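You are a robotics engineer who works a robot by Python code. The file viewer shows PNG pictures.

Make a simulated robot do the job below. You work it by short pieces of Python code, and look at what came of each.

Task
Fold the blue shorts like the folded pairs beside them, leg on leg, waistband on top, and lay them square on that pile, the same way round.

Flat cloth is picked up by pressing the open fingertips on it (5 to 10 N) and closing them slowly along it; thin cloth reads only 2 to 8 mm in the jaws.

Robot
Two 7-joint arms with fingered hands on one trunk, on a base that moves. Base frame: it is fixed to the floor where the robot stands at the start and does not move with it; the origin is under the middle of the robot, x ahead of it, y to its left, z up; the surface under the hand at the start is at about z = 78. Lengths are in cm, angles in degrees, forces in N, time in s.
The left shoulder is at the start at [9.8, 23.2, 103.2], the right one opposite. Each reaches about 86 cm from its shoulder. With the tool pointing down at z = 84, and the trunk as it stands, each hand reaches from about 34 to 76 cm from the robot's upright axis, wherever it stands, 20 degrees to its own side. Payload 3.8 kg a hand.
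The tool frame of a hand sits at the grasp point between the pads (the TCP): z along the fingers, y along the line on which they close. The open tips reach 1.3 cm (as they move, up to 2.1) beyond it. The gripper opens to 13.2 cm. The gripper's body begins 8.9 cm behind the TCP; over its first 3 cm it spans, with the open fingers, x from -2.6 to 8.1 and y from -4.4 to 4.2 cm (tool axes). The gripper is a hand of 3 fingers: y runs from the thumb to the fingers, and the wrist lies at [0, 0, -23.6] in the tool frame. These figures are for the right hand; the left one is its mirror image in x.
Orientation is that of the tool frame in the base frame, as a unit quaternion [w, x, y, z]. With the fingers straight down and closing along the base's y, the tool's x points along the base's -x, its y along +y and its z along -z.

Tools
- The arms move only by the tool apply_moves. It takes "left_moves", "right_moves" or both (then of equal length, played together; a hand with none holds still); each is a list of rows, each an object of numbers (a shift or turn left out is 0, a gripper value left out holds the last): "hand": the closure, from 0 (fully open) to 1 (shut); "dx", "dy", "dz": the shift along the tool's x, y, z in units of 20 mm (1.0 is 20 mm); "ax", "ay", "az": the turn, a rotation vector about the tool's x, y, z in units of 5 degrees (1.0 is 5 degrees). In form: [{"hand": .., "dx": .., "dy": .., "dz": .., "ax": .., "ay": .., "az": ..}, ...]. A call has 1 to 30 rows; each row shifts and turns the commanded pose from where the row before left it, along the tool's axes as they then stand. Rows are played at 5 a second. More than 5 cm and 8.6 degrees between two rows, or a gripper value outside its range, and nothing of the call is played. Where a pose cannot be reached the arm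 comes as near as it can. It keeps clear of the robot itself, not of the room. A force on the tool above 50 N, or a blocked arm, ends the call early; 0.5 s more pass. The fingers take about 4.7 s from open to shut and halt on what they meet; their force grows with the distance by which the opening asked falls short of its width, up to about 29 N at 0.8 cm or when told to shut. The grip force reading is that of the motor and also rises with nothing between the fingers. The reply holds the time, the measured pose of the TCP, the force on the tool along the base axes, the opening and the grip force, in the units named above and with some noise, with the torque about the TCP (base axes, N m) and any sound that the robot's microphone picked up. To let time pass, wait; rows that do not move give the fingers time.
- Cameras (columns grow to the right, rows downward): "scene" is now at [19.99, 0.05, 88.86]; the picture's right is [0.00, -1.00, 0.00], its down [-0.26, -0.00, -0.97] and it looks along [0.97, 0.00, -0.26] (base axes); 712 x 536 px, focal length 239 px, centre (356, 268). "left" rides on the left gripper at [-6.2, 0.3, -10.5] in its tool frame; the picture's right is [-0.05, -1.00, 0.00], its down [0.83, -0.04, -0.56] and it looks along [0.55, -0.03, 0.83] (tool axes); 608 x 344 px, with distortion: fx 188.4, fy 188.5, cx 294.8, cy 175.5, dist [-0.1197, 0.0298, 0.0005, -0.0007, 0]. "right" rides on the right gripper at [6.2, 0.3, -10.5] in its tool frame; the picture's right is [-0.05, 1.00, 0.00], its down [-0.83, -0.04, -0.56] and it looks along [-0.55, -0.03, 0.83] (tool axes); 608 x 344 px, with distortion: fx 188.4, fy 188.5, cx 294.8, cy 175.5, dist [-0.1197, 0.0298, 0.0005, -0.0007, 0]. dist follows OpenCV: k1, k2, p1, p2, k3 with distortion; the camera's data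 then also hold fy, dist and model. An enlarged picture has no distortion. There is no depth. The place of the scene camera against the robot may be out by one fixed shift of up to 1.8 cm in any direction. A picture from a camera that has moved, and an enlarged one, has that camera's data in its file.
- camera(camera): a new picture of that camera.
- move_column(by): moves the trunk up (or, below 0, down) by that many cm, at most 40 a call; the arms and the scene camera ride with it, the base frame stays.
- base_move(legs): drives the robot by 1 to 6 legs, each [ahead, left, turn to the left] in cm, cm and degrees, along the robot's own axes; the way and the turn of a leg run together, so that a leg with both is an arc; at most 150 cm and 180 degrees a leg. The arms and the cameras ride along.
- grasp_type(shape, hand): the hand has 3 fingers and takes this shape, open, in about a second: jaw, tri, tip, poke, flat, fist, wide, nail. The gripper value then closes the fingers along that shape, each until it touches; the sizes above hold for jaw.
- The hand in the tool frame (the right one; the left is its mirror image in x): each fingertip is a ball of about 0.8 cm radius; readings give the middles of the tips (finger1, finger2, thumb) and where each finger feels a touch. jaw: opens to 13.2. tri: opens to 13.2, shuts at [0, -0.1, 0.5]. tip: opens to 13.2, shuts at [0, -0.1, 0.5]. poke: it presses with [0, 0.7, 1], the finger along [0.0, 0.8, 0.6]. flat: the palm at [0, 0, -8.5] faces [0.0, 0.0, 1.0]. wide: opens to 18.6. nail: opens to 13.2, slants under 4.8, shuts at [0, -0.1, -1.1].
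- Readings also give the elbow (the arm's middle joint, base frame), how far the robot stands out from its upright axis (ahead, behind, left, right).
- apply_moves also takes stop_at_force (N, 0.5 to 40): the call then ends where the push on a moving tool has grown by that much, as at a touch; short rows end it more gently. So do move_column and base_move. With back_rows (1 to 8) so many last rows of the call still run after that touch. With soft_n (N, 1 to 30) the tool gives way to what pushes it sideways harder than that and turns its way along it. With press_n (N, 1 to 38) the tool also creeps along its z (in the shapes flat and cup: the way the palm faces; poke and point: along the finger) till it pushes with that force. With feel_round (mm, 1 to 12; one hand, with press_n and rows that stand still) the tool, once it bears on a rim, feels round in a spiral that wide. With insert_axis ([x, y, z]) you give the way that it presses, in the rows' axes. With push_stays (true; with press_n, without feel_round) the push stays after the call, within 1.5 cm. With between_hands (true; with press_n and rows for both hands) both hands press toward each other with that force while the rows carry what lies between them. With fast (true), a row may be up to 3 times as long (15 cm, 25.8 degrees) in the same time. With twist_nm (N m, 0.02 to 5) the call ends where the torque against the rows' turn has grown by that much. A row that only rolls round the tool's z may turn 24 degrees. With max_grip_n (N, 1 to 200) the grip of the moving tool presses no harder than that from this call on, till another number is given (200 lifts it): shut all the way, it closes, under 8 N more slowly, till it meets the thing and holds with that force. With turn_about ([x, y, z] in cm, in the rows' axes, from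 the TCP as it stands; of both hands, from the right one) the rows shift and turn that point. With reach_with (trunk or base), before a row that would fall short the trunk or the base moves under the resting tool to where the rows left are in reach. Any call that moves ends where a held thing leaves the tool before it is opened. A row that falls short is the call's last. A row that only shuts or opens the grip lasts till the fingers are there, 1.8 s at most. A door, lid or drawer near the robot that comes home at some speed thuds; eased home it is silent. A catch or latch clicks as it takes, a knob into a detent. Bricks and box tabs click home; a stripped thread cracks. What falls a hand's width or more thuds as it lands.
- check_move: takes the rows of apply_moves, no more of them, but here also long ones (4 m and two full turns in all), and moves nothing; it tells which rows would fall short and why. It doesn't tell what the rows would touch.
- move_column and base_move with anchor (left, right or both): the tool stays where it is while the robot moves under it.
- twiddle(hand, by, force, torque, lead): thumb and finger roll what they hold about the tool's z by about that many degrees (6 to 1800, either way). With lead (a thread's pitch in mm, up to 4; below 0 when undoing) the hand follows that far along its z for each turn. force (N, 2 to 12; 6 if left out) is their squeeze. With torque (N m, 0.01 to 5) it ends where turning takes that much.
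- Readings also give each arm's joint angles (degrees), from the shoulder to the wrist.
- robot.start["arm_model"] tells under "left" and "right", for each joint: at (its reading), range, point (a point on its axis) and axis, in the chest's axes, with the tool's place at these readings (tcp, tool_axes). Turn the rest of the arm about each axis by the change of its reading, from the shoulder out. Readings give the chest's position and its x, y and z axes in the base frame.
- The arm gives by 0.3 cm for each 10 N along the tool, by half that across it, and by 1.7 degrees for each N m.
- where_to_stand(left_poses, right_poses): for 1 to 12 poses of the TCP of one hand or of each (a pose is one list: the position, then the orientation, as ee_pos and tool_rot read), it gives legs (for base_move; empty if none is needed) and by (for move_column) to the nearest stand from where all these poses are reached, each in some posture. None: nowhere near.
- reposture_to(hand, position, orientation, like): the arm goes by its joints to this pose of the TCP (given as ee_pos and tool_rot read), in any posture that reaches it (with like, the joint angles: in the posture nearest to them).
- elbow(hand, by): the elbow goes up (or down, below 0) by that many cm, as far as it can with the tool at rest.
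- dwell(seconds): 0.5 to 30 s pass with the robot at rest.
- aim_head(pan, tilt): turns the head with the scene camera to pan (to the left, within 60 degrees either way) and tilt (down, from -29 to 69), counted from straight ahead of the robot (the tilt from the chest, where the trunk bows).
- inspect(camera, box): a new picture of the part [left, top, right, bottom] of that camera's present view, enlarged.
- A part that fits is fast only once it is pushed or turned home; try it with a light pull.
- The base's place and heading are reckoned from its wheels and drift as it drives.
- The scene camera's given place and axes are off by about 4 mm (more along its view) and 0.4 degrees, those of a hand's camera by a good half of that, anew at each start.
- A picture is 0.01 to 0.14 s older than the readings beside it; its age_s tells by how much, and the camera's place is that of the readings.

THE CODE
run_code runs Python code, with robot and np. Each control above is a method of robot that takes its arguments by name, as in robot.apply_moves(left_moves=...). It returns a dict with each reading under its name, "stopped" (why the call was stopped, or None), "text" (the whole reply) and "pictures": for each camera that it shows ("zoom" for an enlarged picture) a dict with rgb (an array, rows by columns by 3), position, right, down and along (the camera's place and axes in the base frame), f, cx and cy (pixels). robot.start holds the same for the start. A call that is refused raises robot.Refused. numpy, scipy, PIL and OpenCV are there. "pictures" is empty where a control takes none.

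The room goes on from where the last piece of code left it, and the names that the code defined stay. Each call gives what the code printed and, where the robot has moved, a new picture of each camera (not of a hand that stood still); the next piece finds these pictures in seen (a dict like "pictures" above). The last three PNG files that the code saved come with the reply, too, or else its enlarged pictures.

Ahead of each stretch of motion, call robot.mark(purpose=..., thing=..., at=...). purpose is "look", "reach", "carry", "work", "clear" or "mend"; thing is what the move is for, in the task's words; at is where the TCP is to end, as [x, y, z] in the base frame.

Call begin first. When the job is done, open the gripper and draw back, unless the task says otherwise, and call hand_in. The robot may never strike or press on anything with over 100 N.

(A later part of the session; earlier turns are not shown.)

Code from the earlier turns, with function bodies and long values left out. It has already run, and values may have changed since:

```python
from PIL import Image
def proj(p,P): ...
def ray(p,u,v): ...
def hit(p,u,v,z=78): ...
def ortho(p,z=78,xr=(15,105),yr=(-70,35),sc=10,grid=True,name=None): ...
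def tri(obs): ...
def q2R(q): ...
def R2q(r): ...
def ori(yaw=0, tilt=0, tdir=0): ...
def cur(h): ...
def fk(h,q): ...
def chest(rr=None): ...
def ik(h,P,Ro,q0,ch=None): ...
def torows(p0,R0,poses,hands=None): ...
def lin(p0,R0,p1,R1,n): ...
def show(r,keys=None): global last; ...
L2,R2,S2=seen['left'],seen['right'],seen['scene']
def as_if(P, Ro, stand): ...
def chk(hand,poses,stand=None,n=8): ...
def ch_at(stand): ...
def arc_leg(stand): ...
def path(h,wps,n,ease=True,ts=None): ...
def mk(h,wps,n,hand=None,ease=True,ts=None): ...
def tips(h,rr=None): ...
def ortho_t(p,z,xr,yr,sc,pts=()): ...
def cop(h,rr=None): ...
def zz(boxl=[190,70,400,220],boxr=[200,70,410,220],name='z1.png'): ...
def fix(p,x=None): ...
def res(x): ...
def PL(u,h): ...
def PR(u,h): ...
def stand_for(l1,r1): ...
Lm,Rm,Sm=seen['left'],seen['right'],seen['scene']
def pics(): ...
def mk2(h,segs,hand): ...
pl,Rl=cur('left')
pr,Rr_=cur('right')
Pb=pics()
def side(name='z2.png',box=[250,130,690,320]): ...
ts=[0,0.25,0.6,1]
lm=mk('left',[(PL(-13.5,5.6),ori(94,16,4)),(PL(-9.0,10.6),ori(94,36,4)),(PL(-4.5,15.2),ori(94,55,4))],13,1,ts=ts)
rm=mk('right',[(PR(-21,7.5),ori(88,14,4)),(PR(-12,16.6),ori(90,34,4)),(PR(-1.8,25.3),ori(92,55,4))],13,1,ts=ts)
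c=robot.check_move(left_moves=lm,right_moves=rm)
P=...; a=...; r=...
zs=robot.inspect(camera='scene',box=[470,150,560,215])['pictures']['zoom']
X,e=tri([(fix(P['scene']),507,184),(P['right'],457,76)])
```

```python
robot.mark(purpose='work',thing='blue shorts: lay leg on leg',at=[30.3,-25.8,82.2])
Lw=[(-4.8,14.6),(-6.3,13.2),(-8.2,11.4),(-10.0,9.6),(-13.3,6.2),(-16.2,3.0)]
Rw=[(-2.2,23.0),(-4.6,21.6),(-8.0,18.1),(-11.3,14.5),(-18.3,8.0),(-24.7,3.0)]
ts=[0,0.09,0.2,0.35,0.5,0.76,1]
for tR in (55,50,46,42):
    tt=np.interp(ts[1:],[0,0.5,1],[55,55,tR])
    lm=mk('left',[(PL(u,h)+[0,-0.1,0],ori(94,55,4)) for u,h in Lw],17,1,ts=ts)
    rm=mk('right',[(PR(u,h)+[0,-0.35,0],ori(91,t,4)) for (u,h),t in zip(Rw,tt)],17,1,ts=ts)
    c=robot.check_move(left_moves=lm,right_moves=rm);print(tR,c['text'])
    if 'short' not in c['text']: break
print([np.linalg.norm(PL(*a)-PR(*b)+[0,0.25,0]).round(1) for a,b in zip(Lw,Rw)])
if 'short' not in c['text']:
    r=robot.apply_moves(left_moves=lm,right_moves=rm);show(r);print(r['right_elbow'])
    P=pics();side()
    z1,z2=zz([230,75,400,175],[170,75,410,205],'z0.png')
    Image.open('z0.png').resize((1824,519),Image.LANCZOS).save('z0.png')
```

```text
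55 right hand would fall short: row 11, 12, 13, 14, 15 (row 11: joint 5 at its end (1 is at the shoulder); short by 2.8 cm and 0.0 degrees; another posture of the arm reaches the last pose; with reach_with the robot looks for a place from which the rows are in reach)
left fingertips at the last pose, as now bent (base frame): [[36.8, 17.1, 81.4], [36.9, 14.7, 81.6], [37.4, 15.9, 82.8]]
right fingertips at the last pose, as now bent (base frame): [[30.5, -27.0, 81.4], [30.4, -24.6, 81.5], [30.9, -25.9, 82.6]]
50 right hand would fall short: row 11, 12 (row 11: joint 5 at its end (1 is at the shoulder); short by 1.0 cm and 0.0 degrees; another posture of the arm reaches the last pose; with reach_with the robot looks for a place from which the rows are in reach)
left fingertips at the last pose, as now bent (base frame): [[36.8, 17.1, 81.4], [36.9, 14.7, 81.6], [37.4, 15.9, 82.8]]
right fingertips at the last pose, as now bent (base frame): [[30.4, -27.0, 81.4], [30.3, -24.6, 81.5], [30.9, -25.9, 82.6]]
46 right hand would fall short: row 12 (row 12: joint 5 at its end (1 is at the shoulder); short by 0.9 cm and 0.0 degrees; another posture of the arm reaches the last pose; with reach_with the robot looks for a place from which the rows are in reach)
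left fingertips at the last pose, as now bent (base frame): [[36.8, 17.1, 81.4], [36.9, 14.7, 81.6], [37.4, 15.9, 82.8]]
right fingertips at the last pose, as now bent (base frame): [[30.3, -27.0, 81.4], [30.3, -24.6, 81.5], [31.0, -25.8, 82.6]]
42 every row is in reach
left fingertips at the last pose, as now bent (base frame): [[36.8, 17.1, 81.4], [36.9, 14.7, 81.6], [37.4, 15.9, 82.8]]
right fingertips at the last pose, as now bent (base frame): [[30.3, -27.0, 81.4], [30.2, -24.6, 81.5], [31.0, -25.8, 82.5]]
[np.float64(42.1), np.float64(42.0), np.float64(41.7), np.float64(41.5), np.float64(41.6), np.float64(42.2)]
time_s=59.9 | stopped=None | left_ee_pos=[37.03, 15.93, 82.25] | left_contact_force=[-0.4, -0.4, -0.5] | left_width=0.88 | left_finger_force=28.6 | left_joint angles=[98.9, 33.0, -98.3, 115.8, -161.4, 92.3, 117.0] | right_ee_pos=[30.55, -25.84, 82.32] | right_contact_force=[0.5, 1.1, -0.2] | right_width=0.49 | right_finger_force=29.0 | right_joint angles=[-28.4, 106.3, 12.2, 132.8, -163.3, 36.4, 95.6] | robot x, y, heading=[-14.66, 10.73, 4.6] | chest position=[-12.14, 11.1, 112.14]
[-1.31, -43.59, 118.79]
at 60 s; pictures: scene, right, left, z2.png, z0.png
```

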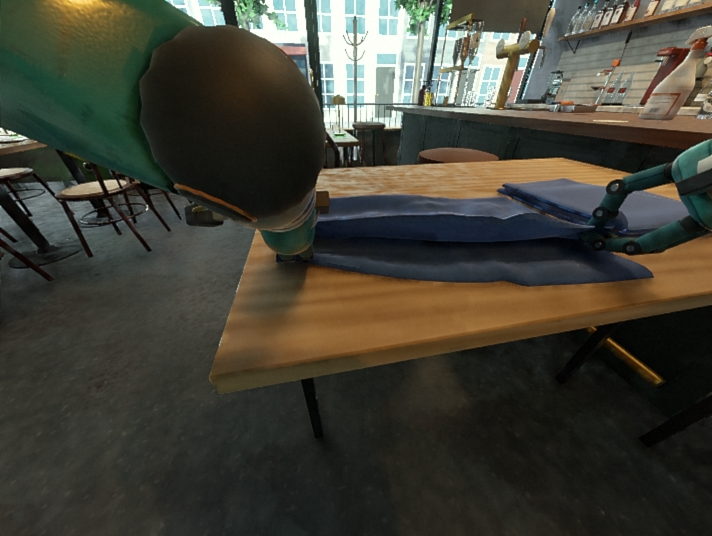

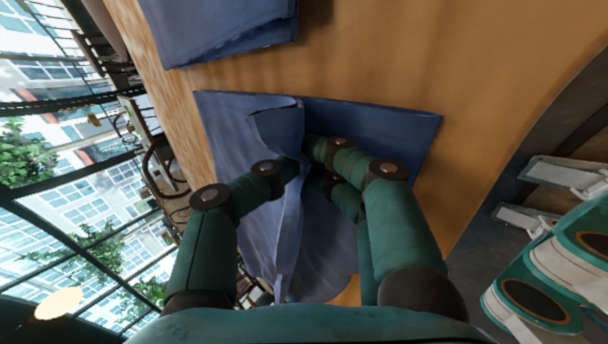

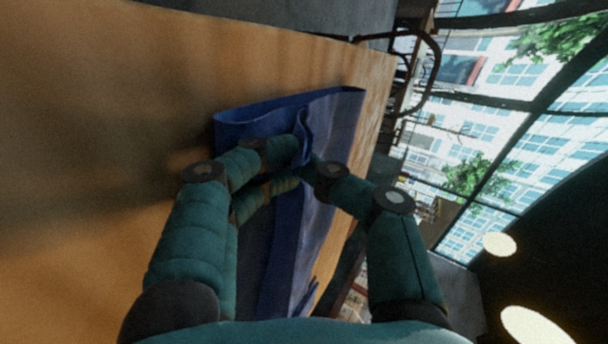

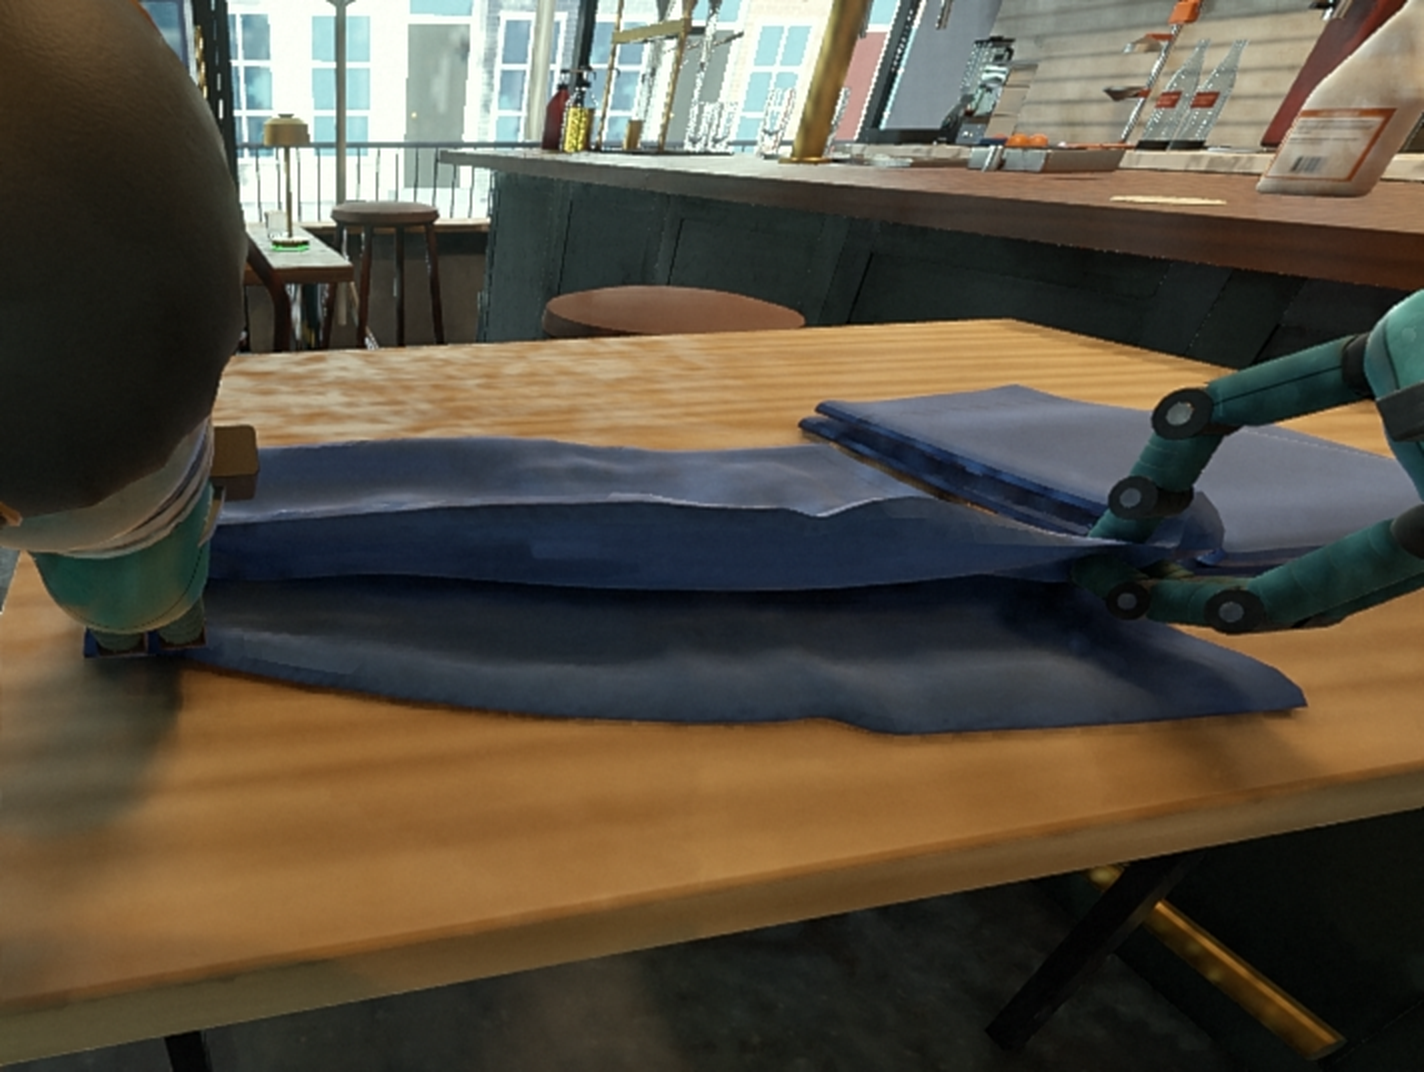

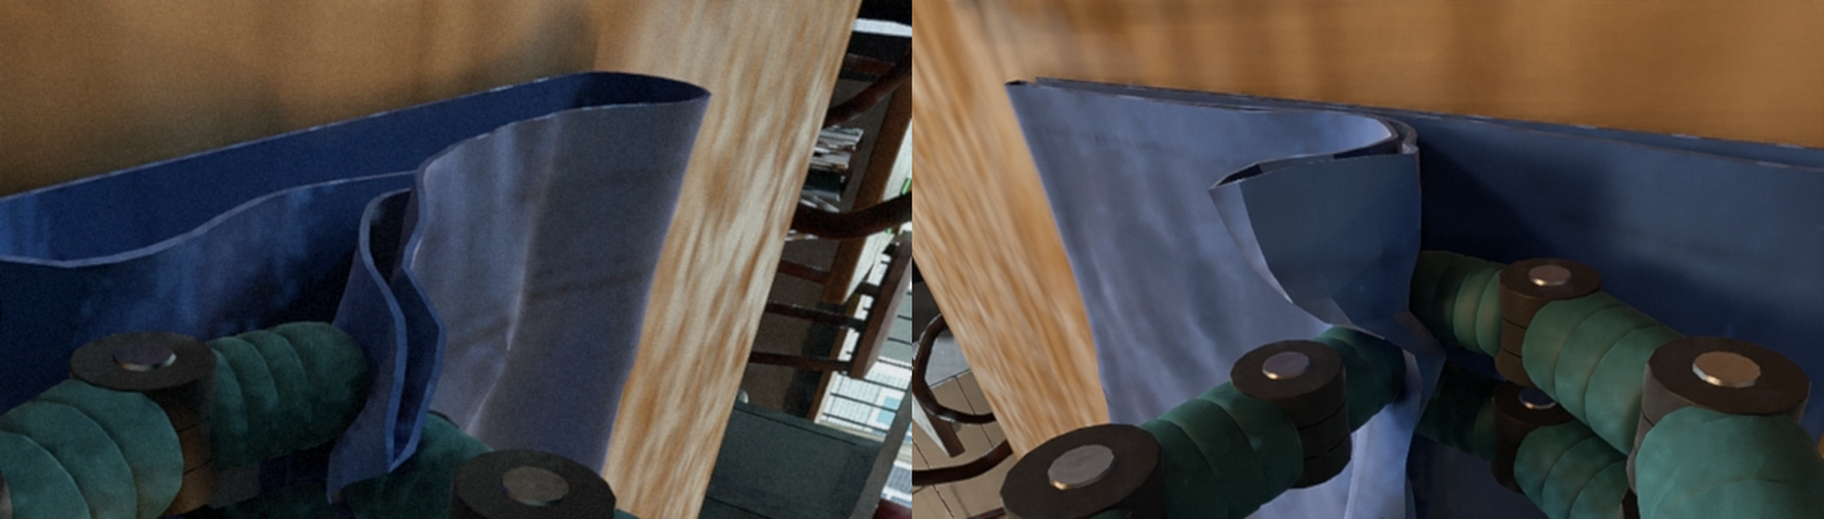

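```python
for z_ in (79.6,80.0,80.4): print(z_,hit(z1,710/1.5,93/1.5,z_))
print('lower corner',hit(P['left'],213,113,78.6))
print('top inner',hit(z2,(1007-912)/1.5,84/1.5,79.1),'lower inner',hit(z2,(1038-912)/1.5,77/1.5,78.6))
print('top inner tri',tri([(z2,(1007-912)/1.5,84/1.5),(fix(P['scene']),501,197.5)]))
a=ortho(fix(P['scene']),z=80.3,xr=(18,65),yr=(-36,28),sc=14,name='z0.png')
```

```text
79.6 [61.22 19.58 79.6 ]
80.0 [59.63 19.67 80.  ]
80.4 [58.05 19.76 80.4 ]
lower corner [34.   18.97 78.6 ]
top inner [ 52.57 -27.97  79.1 ] lower inner [ 50.79 -28.28  78.6 ]
top inner tri (array([ 53.72, -27.8 ,  78.87]), [0.17, 0.17])
at 60 s; pictures: z0.png
```

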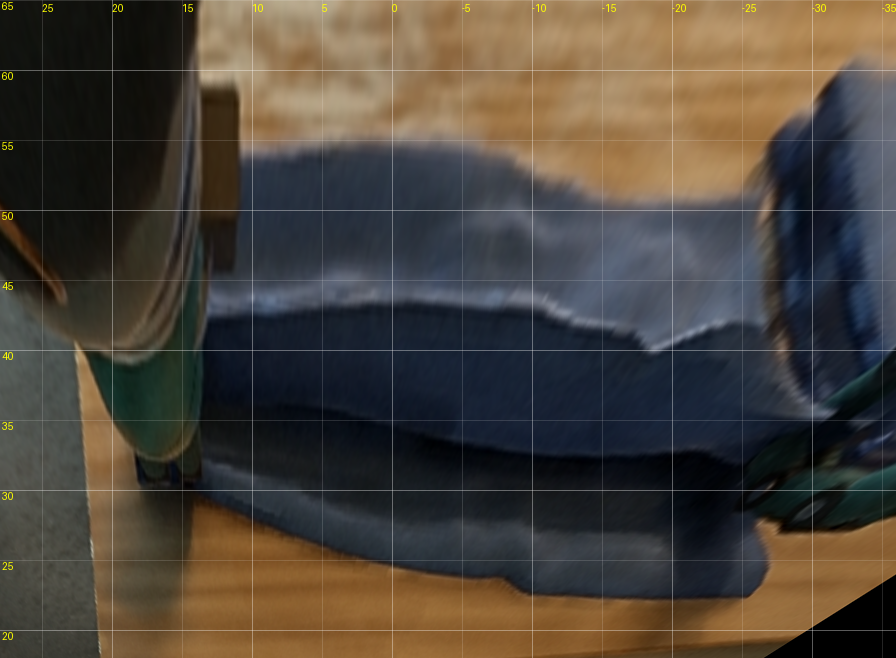

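```python
pl,Rl=cur('left');pr,Rr_=cur('right')
lm=mk('left',[(pl+[-0.9,-0.8,-0.2],Rl)],4,1)
rm=mk('right',[(pr+[-0.9,0.8,-0.4],Rr_)],4,1)
c=robot.check_move(left_moves=lm,right_moves=rm);print(c['text'])
if 'short' not in c['text']:
    r=robot.apply_moves(left_moves=lm,right_moves=rm);show(r);print(r['right_elbow'])
    P=pics();side()
    z1,z2=zz([200,75,400,320],[170,75,410,320],'z0.png')
    Image.open('z0.png').resize((1824,519),Image.LANCZOS).save('z0.png')
```

```text
every row is in reach
left fingertips at the last pose, as now bent (base frame): [[35.9, 16.3, 81.3], [36.0, 13.9, 81.4], [36.5, 15.1, 82.6]]
right fingertips at the last pose, as now bent (base frame): [[29.4, -26.2, 81.0], [29.3, -23.8, 81.1], [30.1, -25.0, 82.1]]
time_s=61.2 | stopped=None | left_ee_pos=[36.14, 15.16, 82.09] | left_contact_force=[-0.4, 0.3, -0.5] | left_width=0.88 | left_finger_force=28.7 | left_joint angles=[101.9, 30.9, -101.4, 116.2, -159.4, 93.1, 121.0] | right_ee_pos=[29.66, -25.07, 81.88] | right_contact_force=[0.7, 0.2, -0.1] | right_width=0.49 | right_finger_force=28.8 | right_joint angles=[-20.5, 103.0, 4.9, 135.2, -162.9, 39.3, 92.5] | robot x, y, heading=[-14.66, 10.73, 4.6] | chest position=[-12.12, 11.11, 112.08]
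[-2.2, -44.21, 117.2]
at 61 s; pictures: scene, right, left, z2.png, z0.png
```

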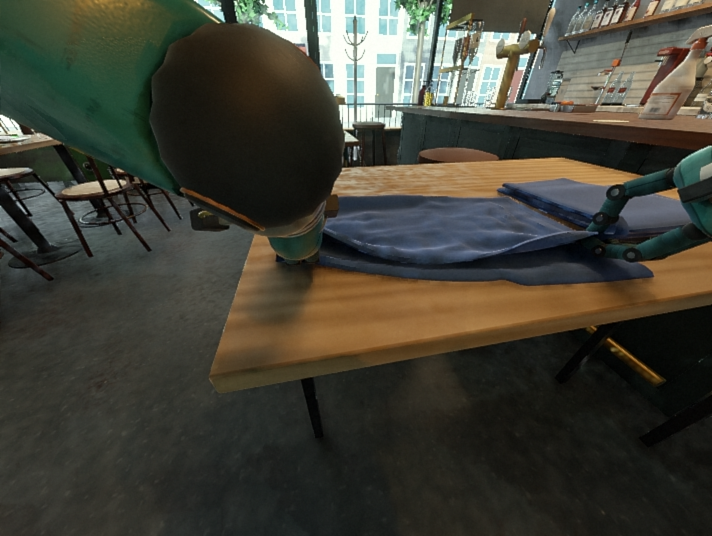

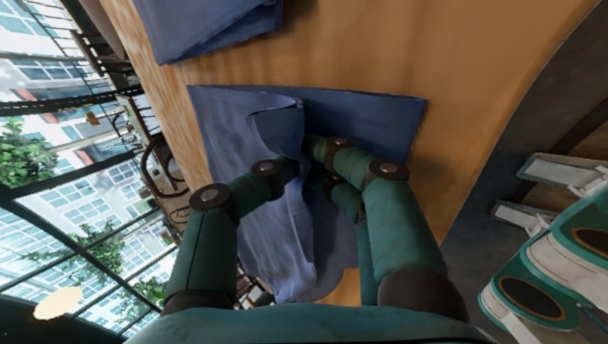

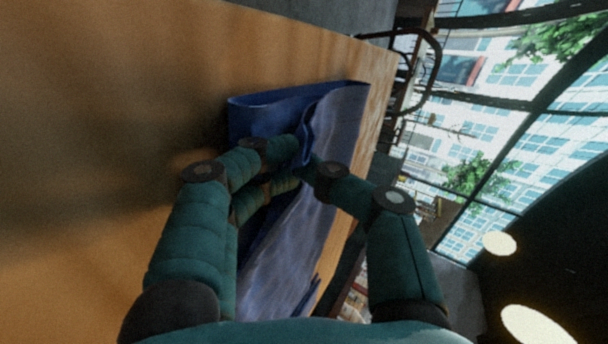

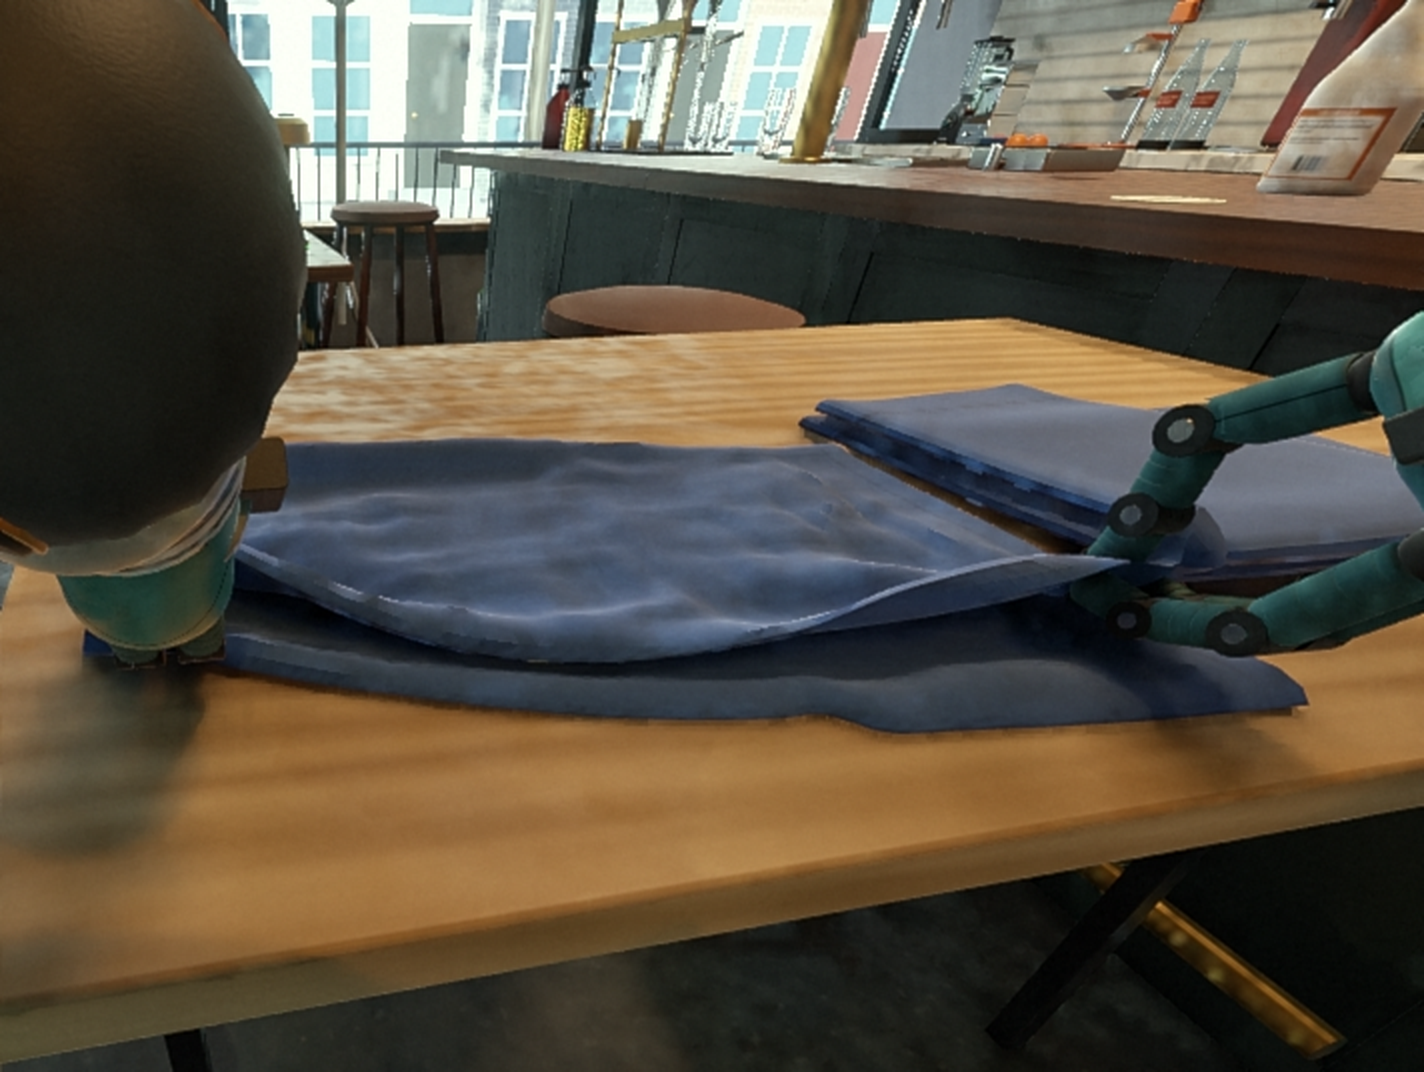

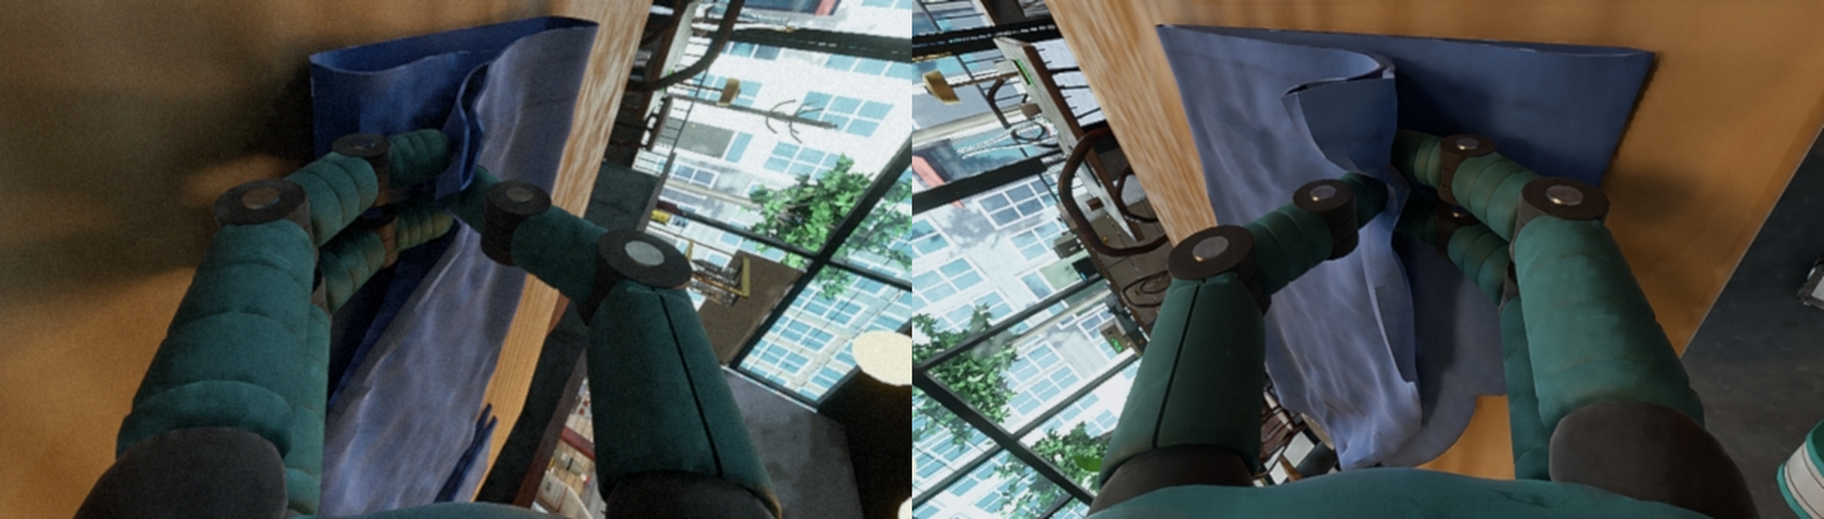

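```python
pl,Rl=cur('left');pr,Rr_=cur('right')
robot.mark(purpose='clear',thing='blue shorts, folded leg on leg',at=[36,18,95])
hv=[1,1,1,0.94,0.88,0.83,0.79]+[0.79]*3+list(np.linspace(0.79,0.6,9)[1:])
lm=mk2('left',[(pl+[-1.0,0.2,0.1],Rl,3),(pl+[-1.2,0.2,0.9],Rl,4),(pl+[-5.0,0.2,2.0],ori(94,48,4),3),(pl+[-5.5,1,7],ori(88,30,4),3),(pl+[-1.5,2,13],ori(72,8,4),5)],hv)
rm=mk2('right',[(pr+[-0.7,-0.1,0.1],ori(91,41,4),3),(pr+[-0.9,-0.1,0.8],ori(91,40,4),4),(pr+[-4.6,-0.3,1.9],ori(91,32,4),3),(pr+[-4.5,-0.5,7],ori(86,20,4),3),(pr+[-1,0,12],ori(72,8,4),5)],hv)
c=robot.check_move(left_moves=lm,right_moves=rm);print(c['text'])
if 'short' not in c['text']:
    r=robot.apply_moves(left_moves=lm,right_moves=rm);show(r);print(r['right_elbow'])
    P=pics()
    a=ortho(P['left'],z=79.2,xr=(18,65),yr=(-36,28),sc=14);b=ortho(P['right'],z=79.0,xr=(18,65),yr=(-36,28),sc=14)
    Image.fromarray(np.vstack([a,b])).save('z0.png');side()
```

```text
every row is in reach
left fingertips at the last pose, as now bent (base frame): [[34.4, 18.6, 94.8], [33.7, 16.2, 94.8], [35.3, 17.0, 95.2]]
right fingertips at the last pose, as now bent (base frame): [[27.6, -25.9, 93.3], [28.3, -23.6, 93.5], [29.1, -25.1, 93.9]]
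time_s=65.2 | stopped=None | left_ee_pos=[34.72, 17.16, 95.13] | left_contact_force=[-0.2, 0.2, 0.0] | left_width=5.21 | left_finger_force=0.1 | left_joint angles=[117.3, 44.7, -80.1, 98.2, -85.8, 84.6, 56.5] | right_ee_pos=[28.64, -24.99, 93.92] | right_contact_force=[-0.1, -0.1, 0.0] | right_width=5.14 | right_finger_force=0.0 | right_joint angles=[-30.1, 110.7, 50.6, 118.1, -79.9, 73.0, 59.5] | robot x, y, heading=[-14.66, 10.73, 4.6] | chest position=[-12.14, 11.1, 112.12]
[1.01, -42.0, 121.89]
at 65 s; pictures: scene, right, left, z0.png, z2.png
```

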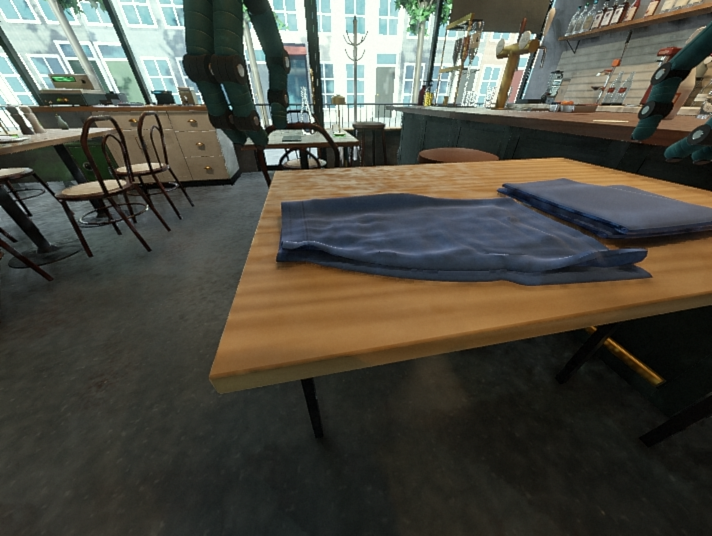

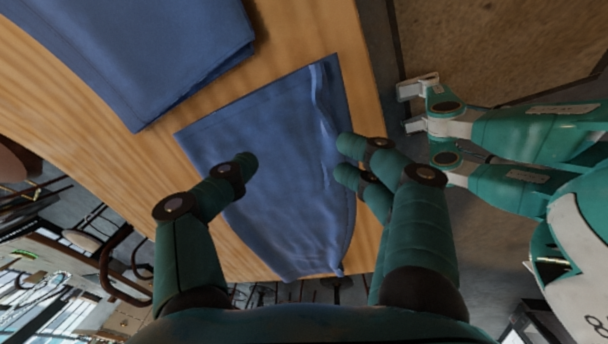

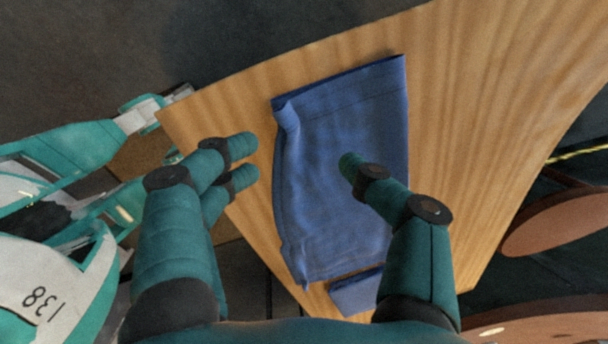

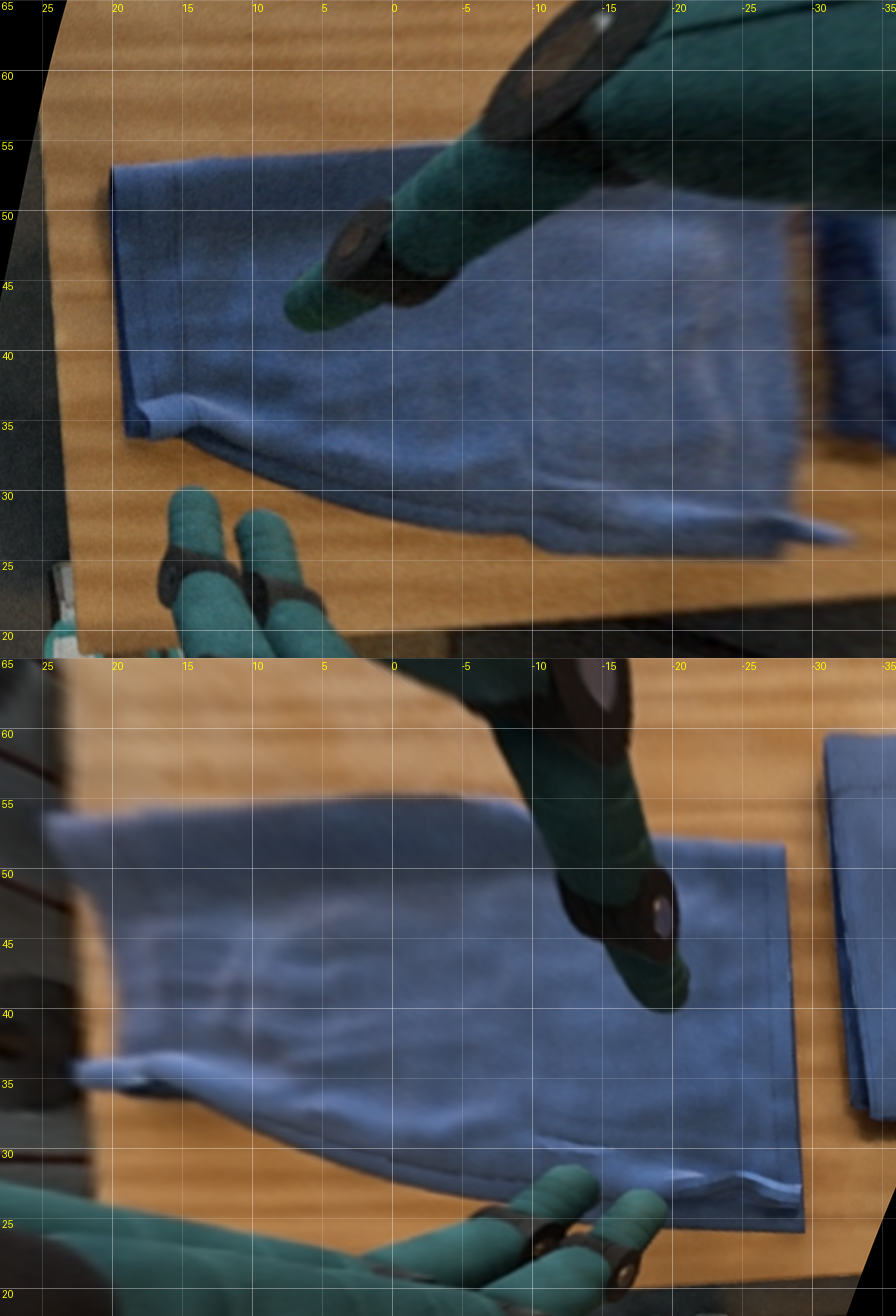

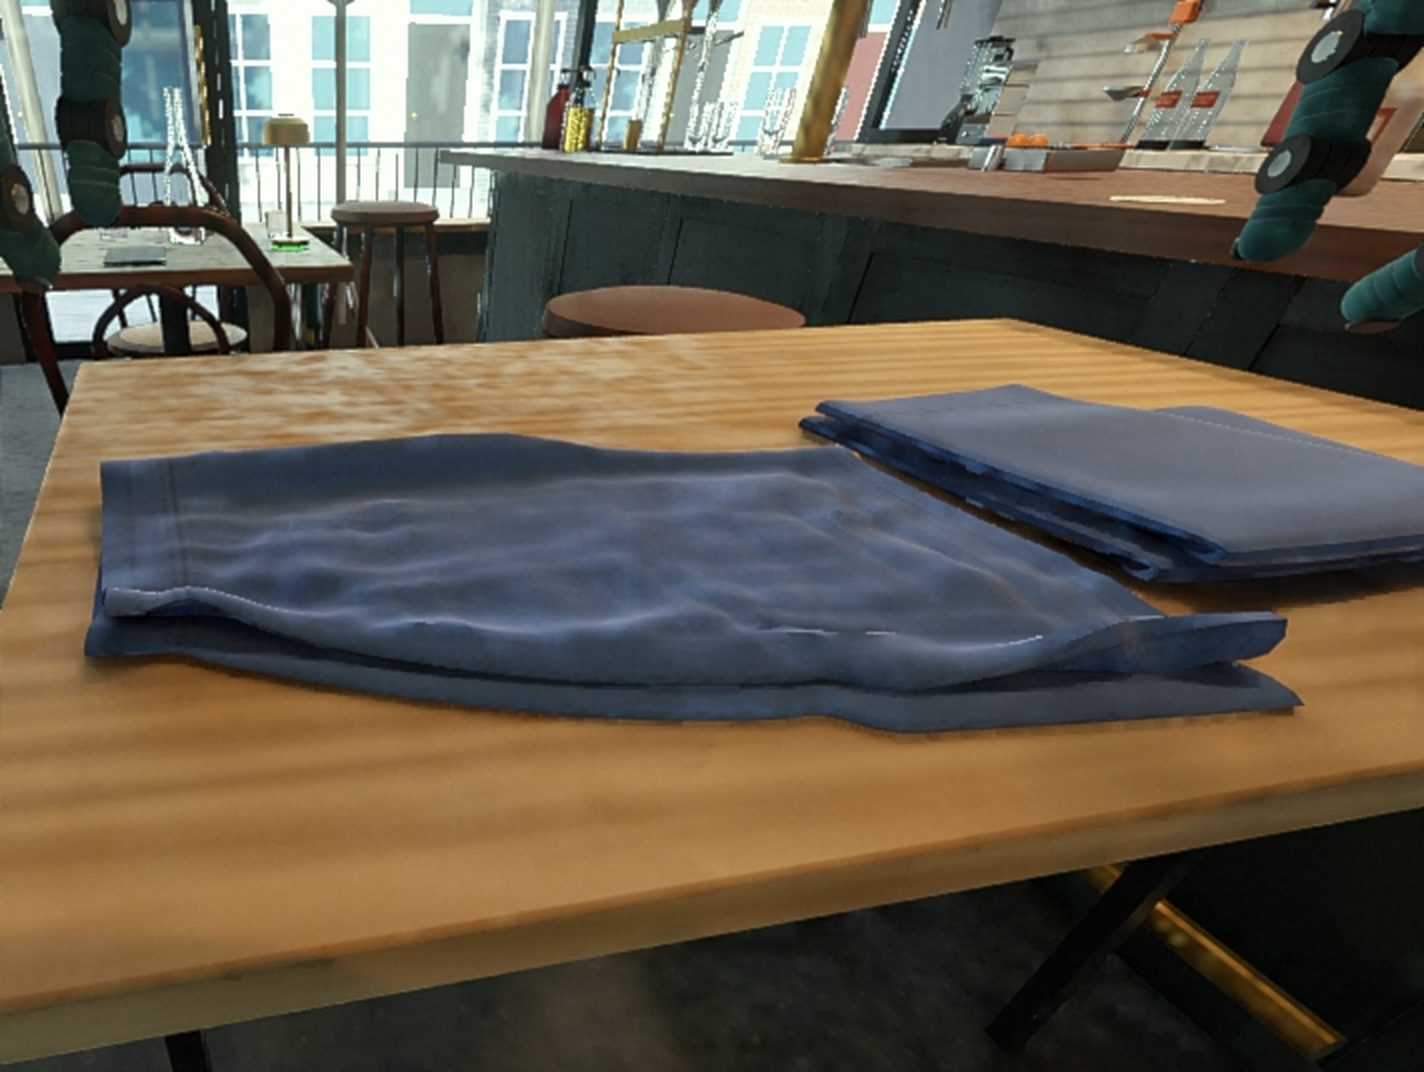

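```python
z1,z2=zz([250,85,350,145],[270,45,380,110],'z0.png')
Image.open('z0.png').resize((1824,519),Image.LANCZOS).save('z0.png')
zs=robot.inspect(camera='scene',box=[265,205,355,275])['pictures']['zoom'];zs2=robot.inspect(camera='scene',box=[555,220,665,300])['pictures']['zoom']
Image.fromarray(np.hstack([zs['rgb'],zs2['rgb']])).save('z2.png')
a=ortho(P['right'],z=80.4,xr=(25,65),yr=(-65,-25),sc=16);b=ortho(Rm,z=80.4,xr=(25,65),yr=(-65,-25),sc=16)
c=ortho(L2,z=80.4,xr=(25,65),yr=(-65,-25),sc=16);d=ortho(R2,z=80.4,xr=(25,65),yr=(-65,-25),sc=16)
Image.fromarray(np.vstack([np.hstack([a,b]),np.hstack([c,d])])).save('z1.png')
```

```text
at 65 s; pictures: z0.png, z2.png, z1.png
```

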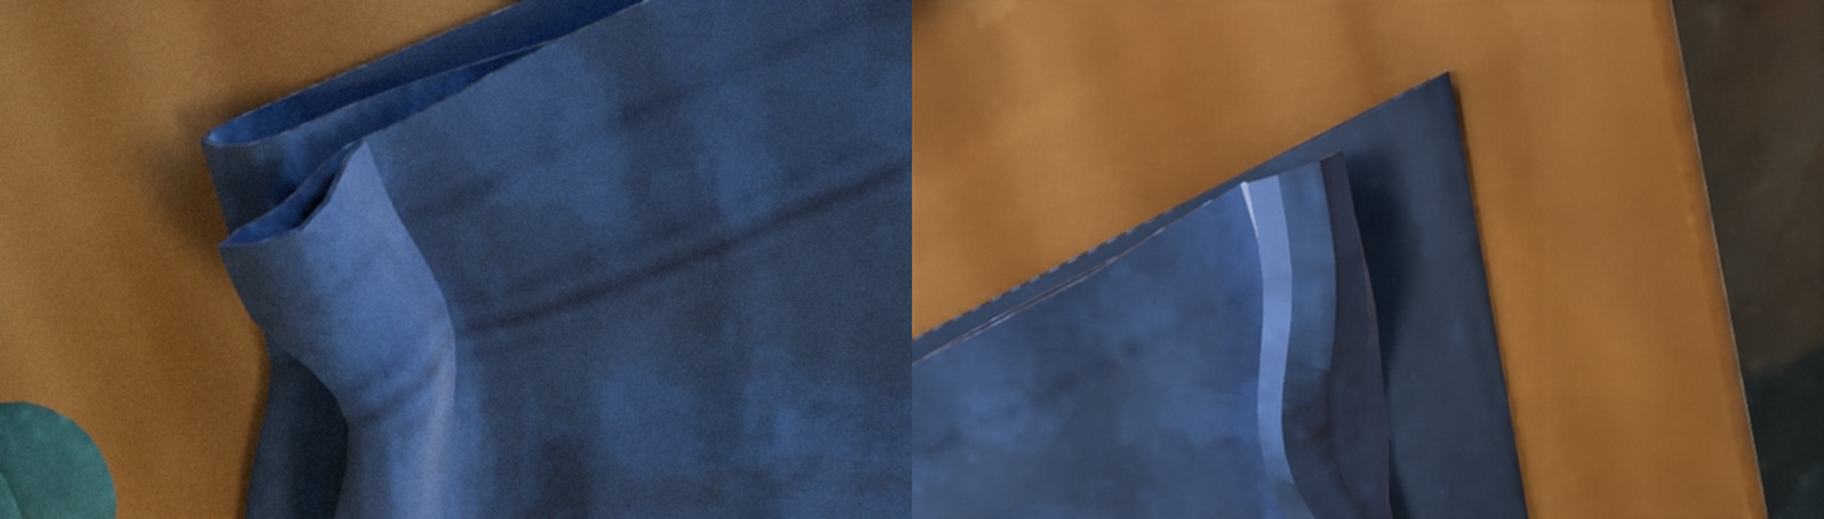

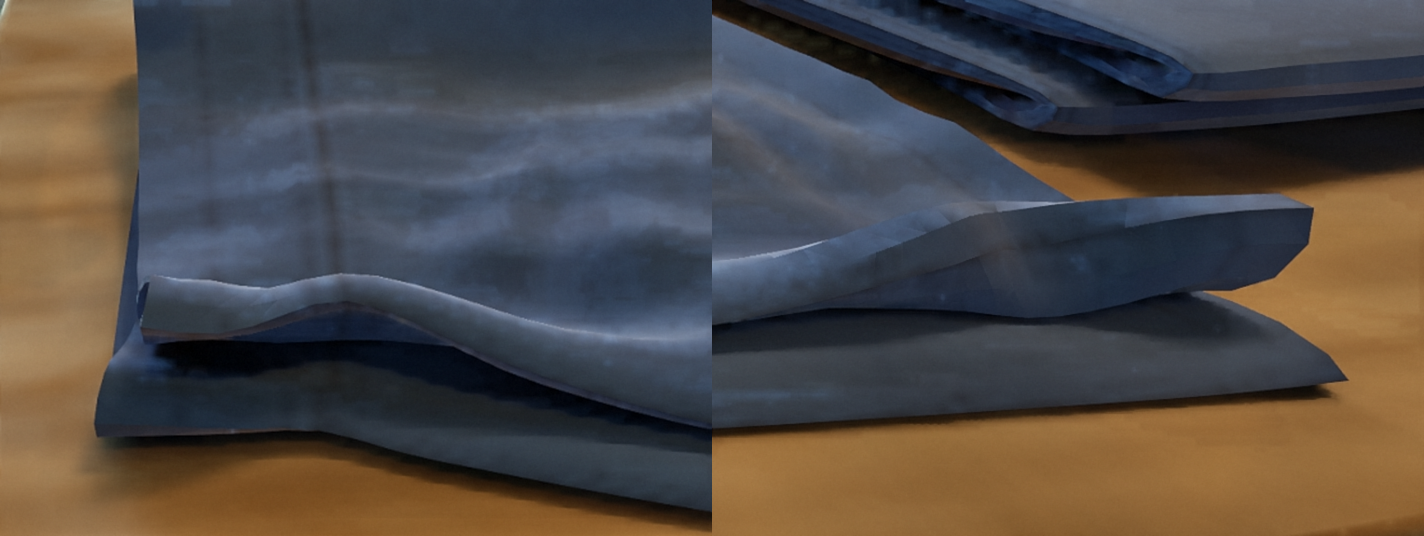

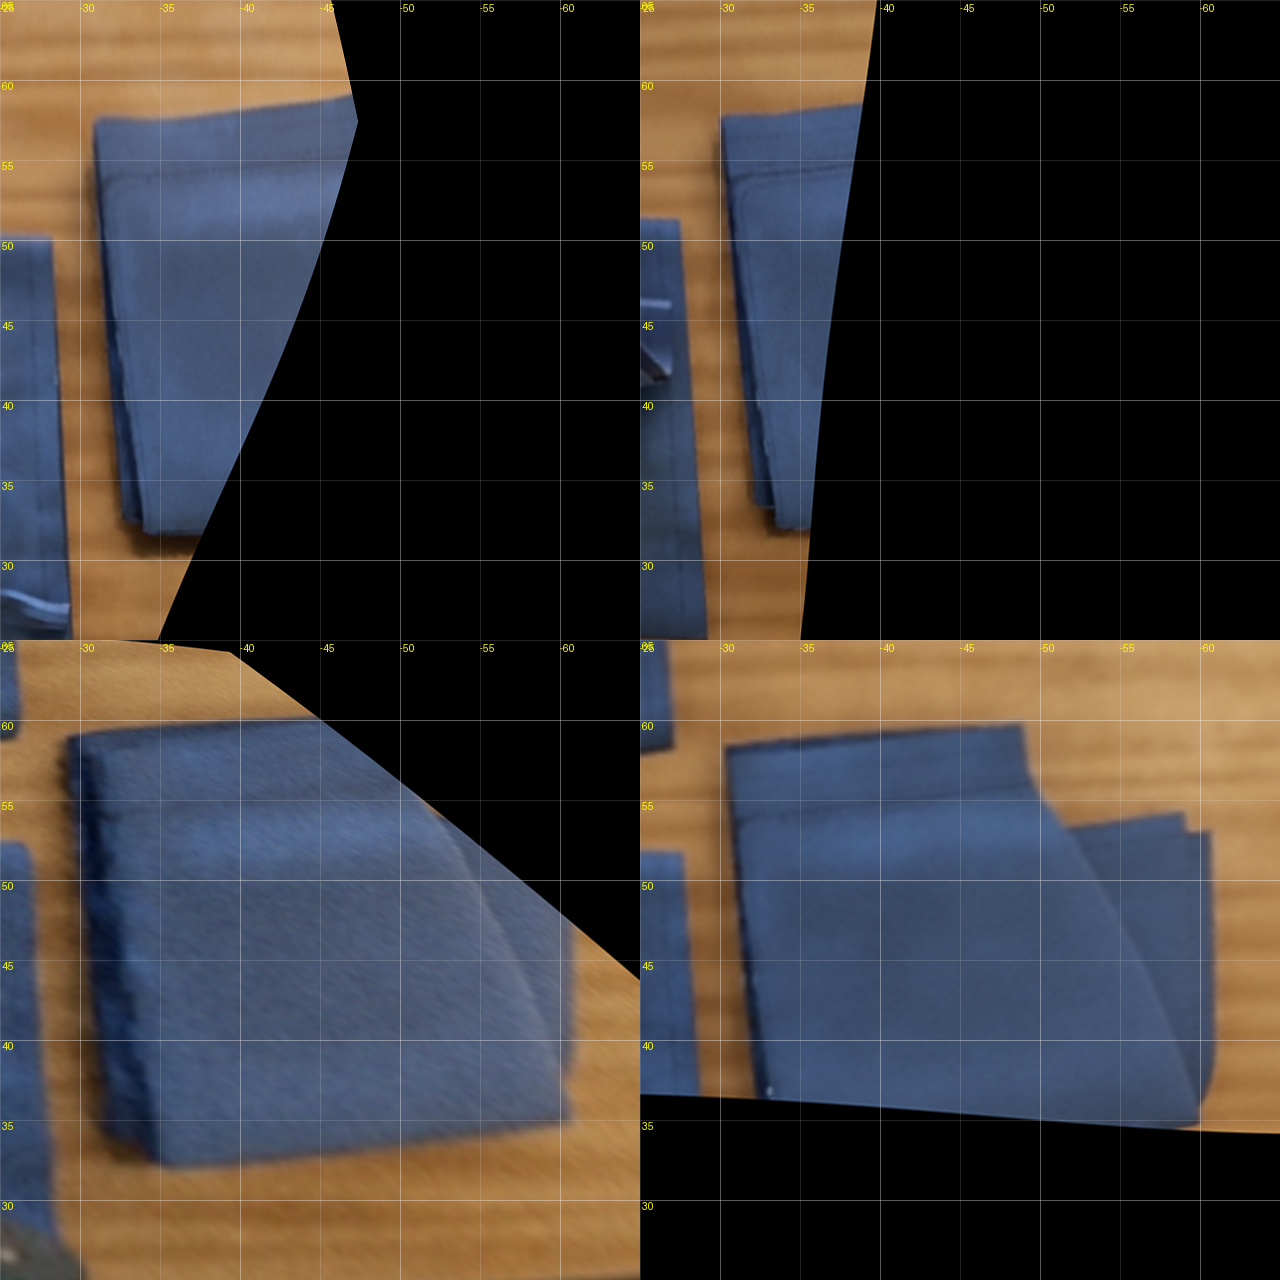

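```python
def ori2(yaw,tx=0,ty=0):
    # down, yawed; fingers then leaned by tx toward base +x and by ty toward base +y
    t=np.hypot(tx,ty)
    return ori(yaw,t,np.degrees(np.arctan2(ty,tx))) if t>1e-6 else ori(yaw)
def chk2(Ls,Rs,stand=None,ns=None):
    out={}
    for h,poses in (('left',Ls),('right',Rs)):
        p0,R0=cur(h);pp=[];a,b=p0,R0
        for i,(P_,Ro) in enumerate(poses):
            if stand is not None: P_,Ro=as_if(P_,Ro,stand)
            pp+=lin(a,b,P_,Ro,ns[i] if ns else 5);a,b=np.array(P_,float),Ro
        out[h+'_moves']=torows(p0,R0,pp)
    t=robot.check_move(**out)['text']
    return ' || '.join(l[:170] for l in t.split('\n') if 'fingertips' not in l)
oL=lambda ty:ori2(4,-7,ty);oR=lambda ty:ori2(4,7,ty)
Ls=[([50.6,17.5,86],oL(-4)),([50.6,17.5,79.8],oL(-4)),([52.1,-6,102],oL(0)),([53.7,-30,84],oL(10))]
Rs=[([36.4,16.6,86],oR(-4)),([36.4,16.6,79.8],oR(-4)),([37.9,-7,102],oR(0)),([39.5,-31,84],oR(10))]
for st in ((-6,8,-10),(-4,4,-20),(-2,0,-15),(-4,-6,-10),(0,-2,-25),(-6,-14,-15),(-8,-20,-15),(-3,-10,-10)):
    print(st,chk2(Ls,Rs,st,[8,2,8,8]))
```

```text
(-6, 8, -10) left hand would fall short: row 19, 20, 21, 22, 23, 24, 25, 26 (row 19: the arm is stretched; short by 3.8 cm and 1.0 degrees; no clear posture reaches the last pose from
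(-4, 4, -20) left hand would fall short: row 22, 23, 24, 25, 26 (row 22: the arm is stretched; short by 0.5 cm and 0.0 degrees; no clear posture reaches the last pose from here; it do
(-2, 0, -15) left hand would fall short: row 23, 24, 25, 26 (row 23: the arm is stretched; short by 1.0 cm and 0.0 degrees; no clear posture reaches the last pose from here; it does w
(-4, -6, -10) left hand would fall short: row 23, 24, 25, 26 (row 23: the arm is stretched; short by 0.4 cm and 0.0 degrees; no clear posture reaches the last pose from here; it does w
(0, -2, -25) left hand would fall short: row 26 (row 26: the arm is stretched; short by 2.8 cm and 1.0 degrees; the last pose is in reach with the trunk moved by -10.0 cm; with reach_ || right hand would fall short: row 9, 10 (row 9: joint 2 at its end (1 is at the shoulder); short by 1.4 cm and 0.0 degrees; another posture of the arm reaches the last pos
(-6, -14, -15) left hand would fall short: row 26 (row 26: the arm is stretched; short by 3.2 cm and 1.0 degrees; the last pose is in reach with the trunk moved by -10.0 cm; with reach_ || right hand would fall short: row 8, 9, 10, 11, 12 (row 8: joint 2 at its end (1 is at the shoulder); short by 8.8 cm and 5.0 degrees; another posture of the arm reaches t
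(-8, -20, -15) right hand would fall short: row 7, 8, 9, 10, 11, 12, 13, 14, 15 (row 7: joint 2 at its end (1 is at the shoulder); short by 4.4 cm and 2.0 degrees; the last pose is in r
(-3, -10, -10) left hand would fall short: row 25, 26 (row 25: the arm is stretched; short by 2.9 cm and 1.0 degrees; no clear posture reaches the last pose from here; it does with the  || right hand would fall short: row 8, 9, 10 (row 8: joint 2 at its end (1 is at the shoulder); short by 1.9 cm and 1.0 degrees; another posture of the arm reaches the last
at 65 s; pictures: scene
```

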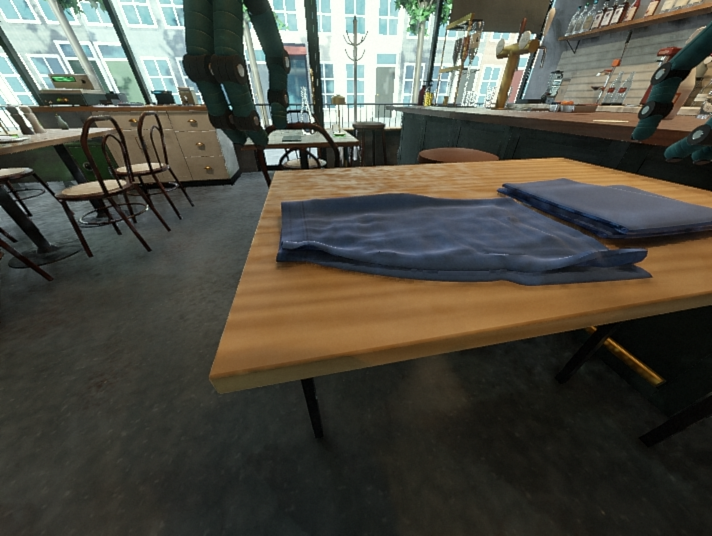

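```python
oL=lambda ty:ori2(4,-4,ty);oR=lambda ty:ori2(4,9,ty)
pickL=[([50.6,17.5,86],oL(-4)),([50.6,17.5,79.8],oL(-4))];pickR=[([36.4,16.6,86],oR(-4)),([36.4,16.6,79.8],oR(-4))]
apL=([52.1,-6,101.5],oL(0));apR=([37.9,-7,101.5],oR(0))
for st in ((-6,8,-10),(-5,6,-12),(-4,4,-12),(-6,6,-5)):
    print('S1',st,chk2(pickL+[apL],pickR+[apR],st,[10,2,8]))
for st in ((-6,-20,-15),(-5,-24,-14),(-4,-22,-10),(-7,-24,-18)):
    for ty in (15,25):
        print('S2',st,ty,chk2([apL,([53.7,-29.5,83],oL(ty)),([52,-20,92],oL(0)),([50.5,-7,80.5],ori2(4,0,-6))],[apR,([39.5,-30.5,83],oR(ty)),([33,-20,92],oR(0)),([29.5,-8.5,80.5],ori2(4,0,-6))],st,[10,8,4,6]))
```

```text
S1 (-6, 8, -10) every row is in reach
S1 (-5, 6, -12) every row is in reach
S1 (-4, 4, -12) every row is in reach
S1 (-6, 6, -5) every row is in reach
S2 (-6, -20, -15) 15 every row is in reach
S2 (-6, -20, -15) 25 left hand would fall short: row 18 (row 18: the arm is stretched; short by 1.4 cm and 1.0 degrees; another posture of the arm reaches the last pose; with reach_with the r
S2 (-5, -24, -14) 15 every row is in reach
S2 (-5, -24, -14) 25 every row is in reach
S2 (-4, -22, -10) 15 right hand would fall short: row 22, 23, 24, 25, 26, 27 (row 22: joint 6, 7 at its end (1 is at the shoulder); short by 3.0 cm and 3.0 degrees; another posture of the arm
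S2 (-4, -22, -10) 25 left hand would fall short: row 18 (row 18: the arm is stretched; short by 0.6 cm and 0.0 degrees; another posture of the arm reaches the last pose; with reach_with the r || right hand would fall short: row 22, 23, 24, 25, 26, 27 (row 22: joint 6, 7 at its end (1 is at the shoulder); short by 2.7 cm and 4.0 degrees; another posture of the arm
S2 (-7, -24, -18) 15 every row is in reach
S2 (-7, -24, -18) 25 every row is in reach
at 65 s; pictures: scene
```

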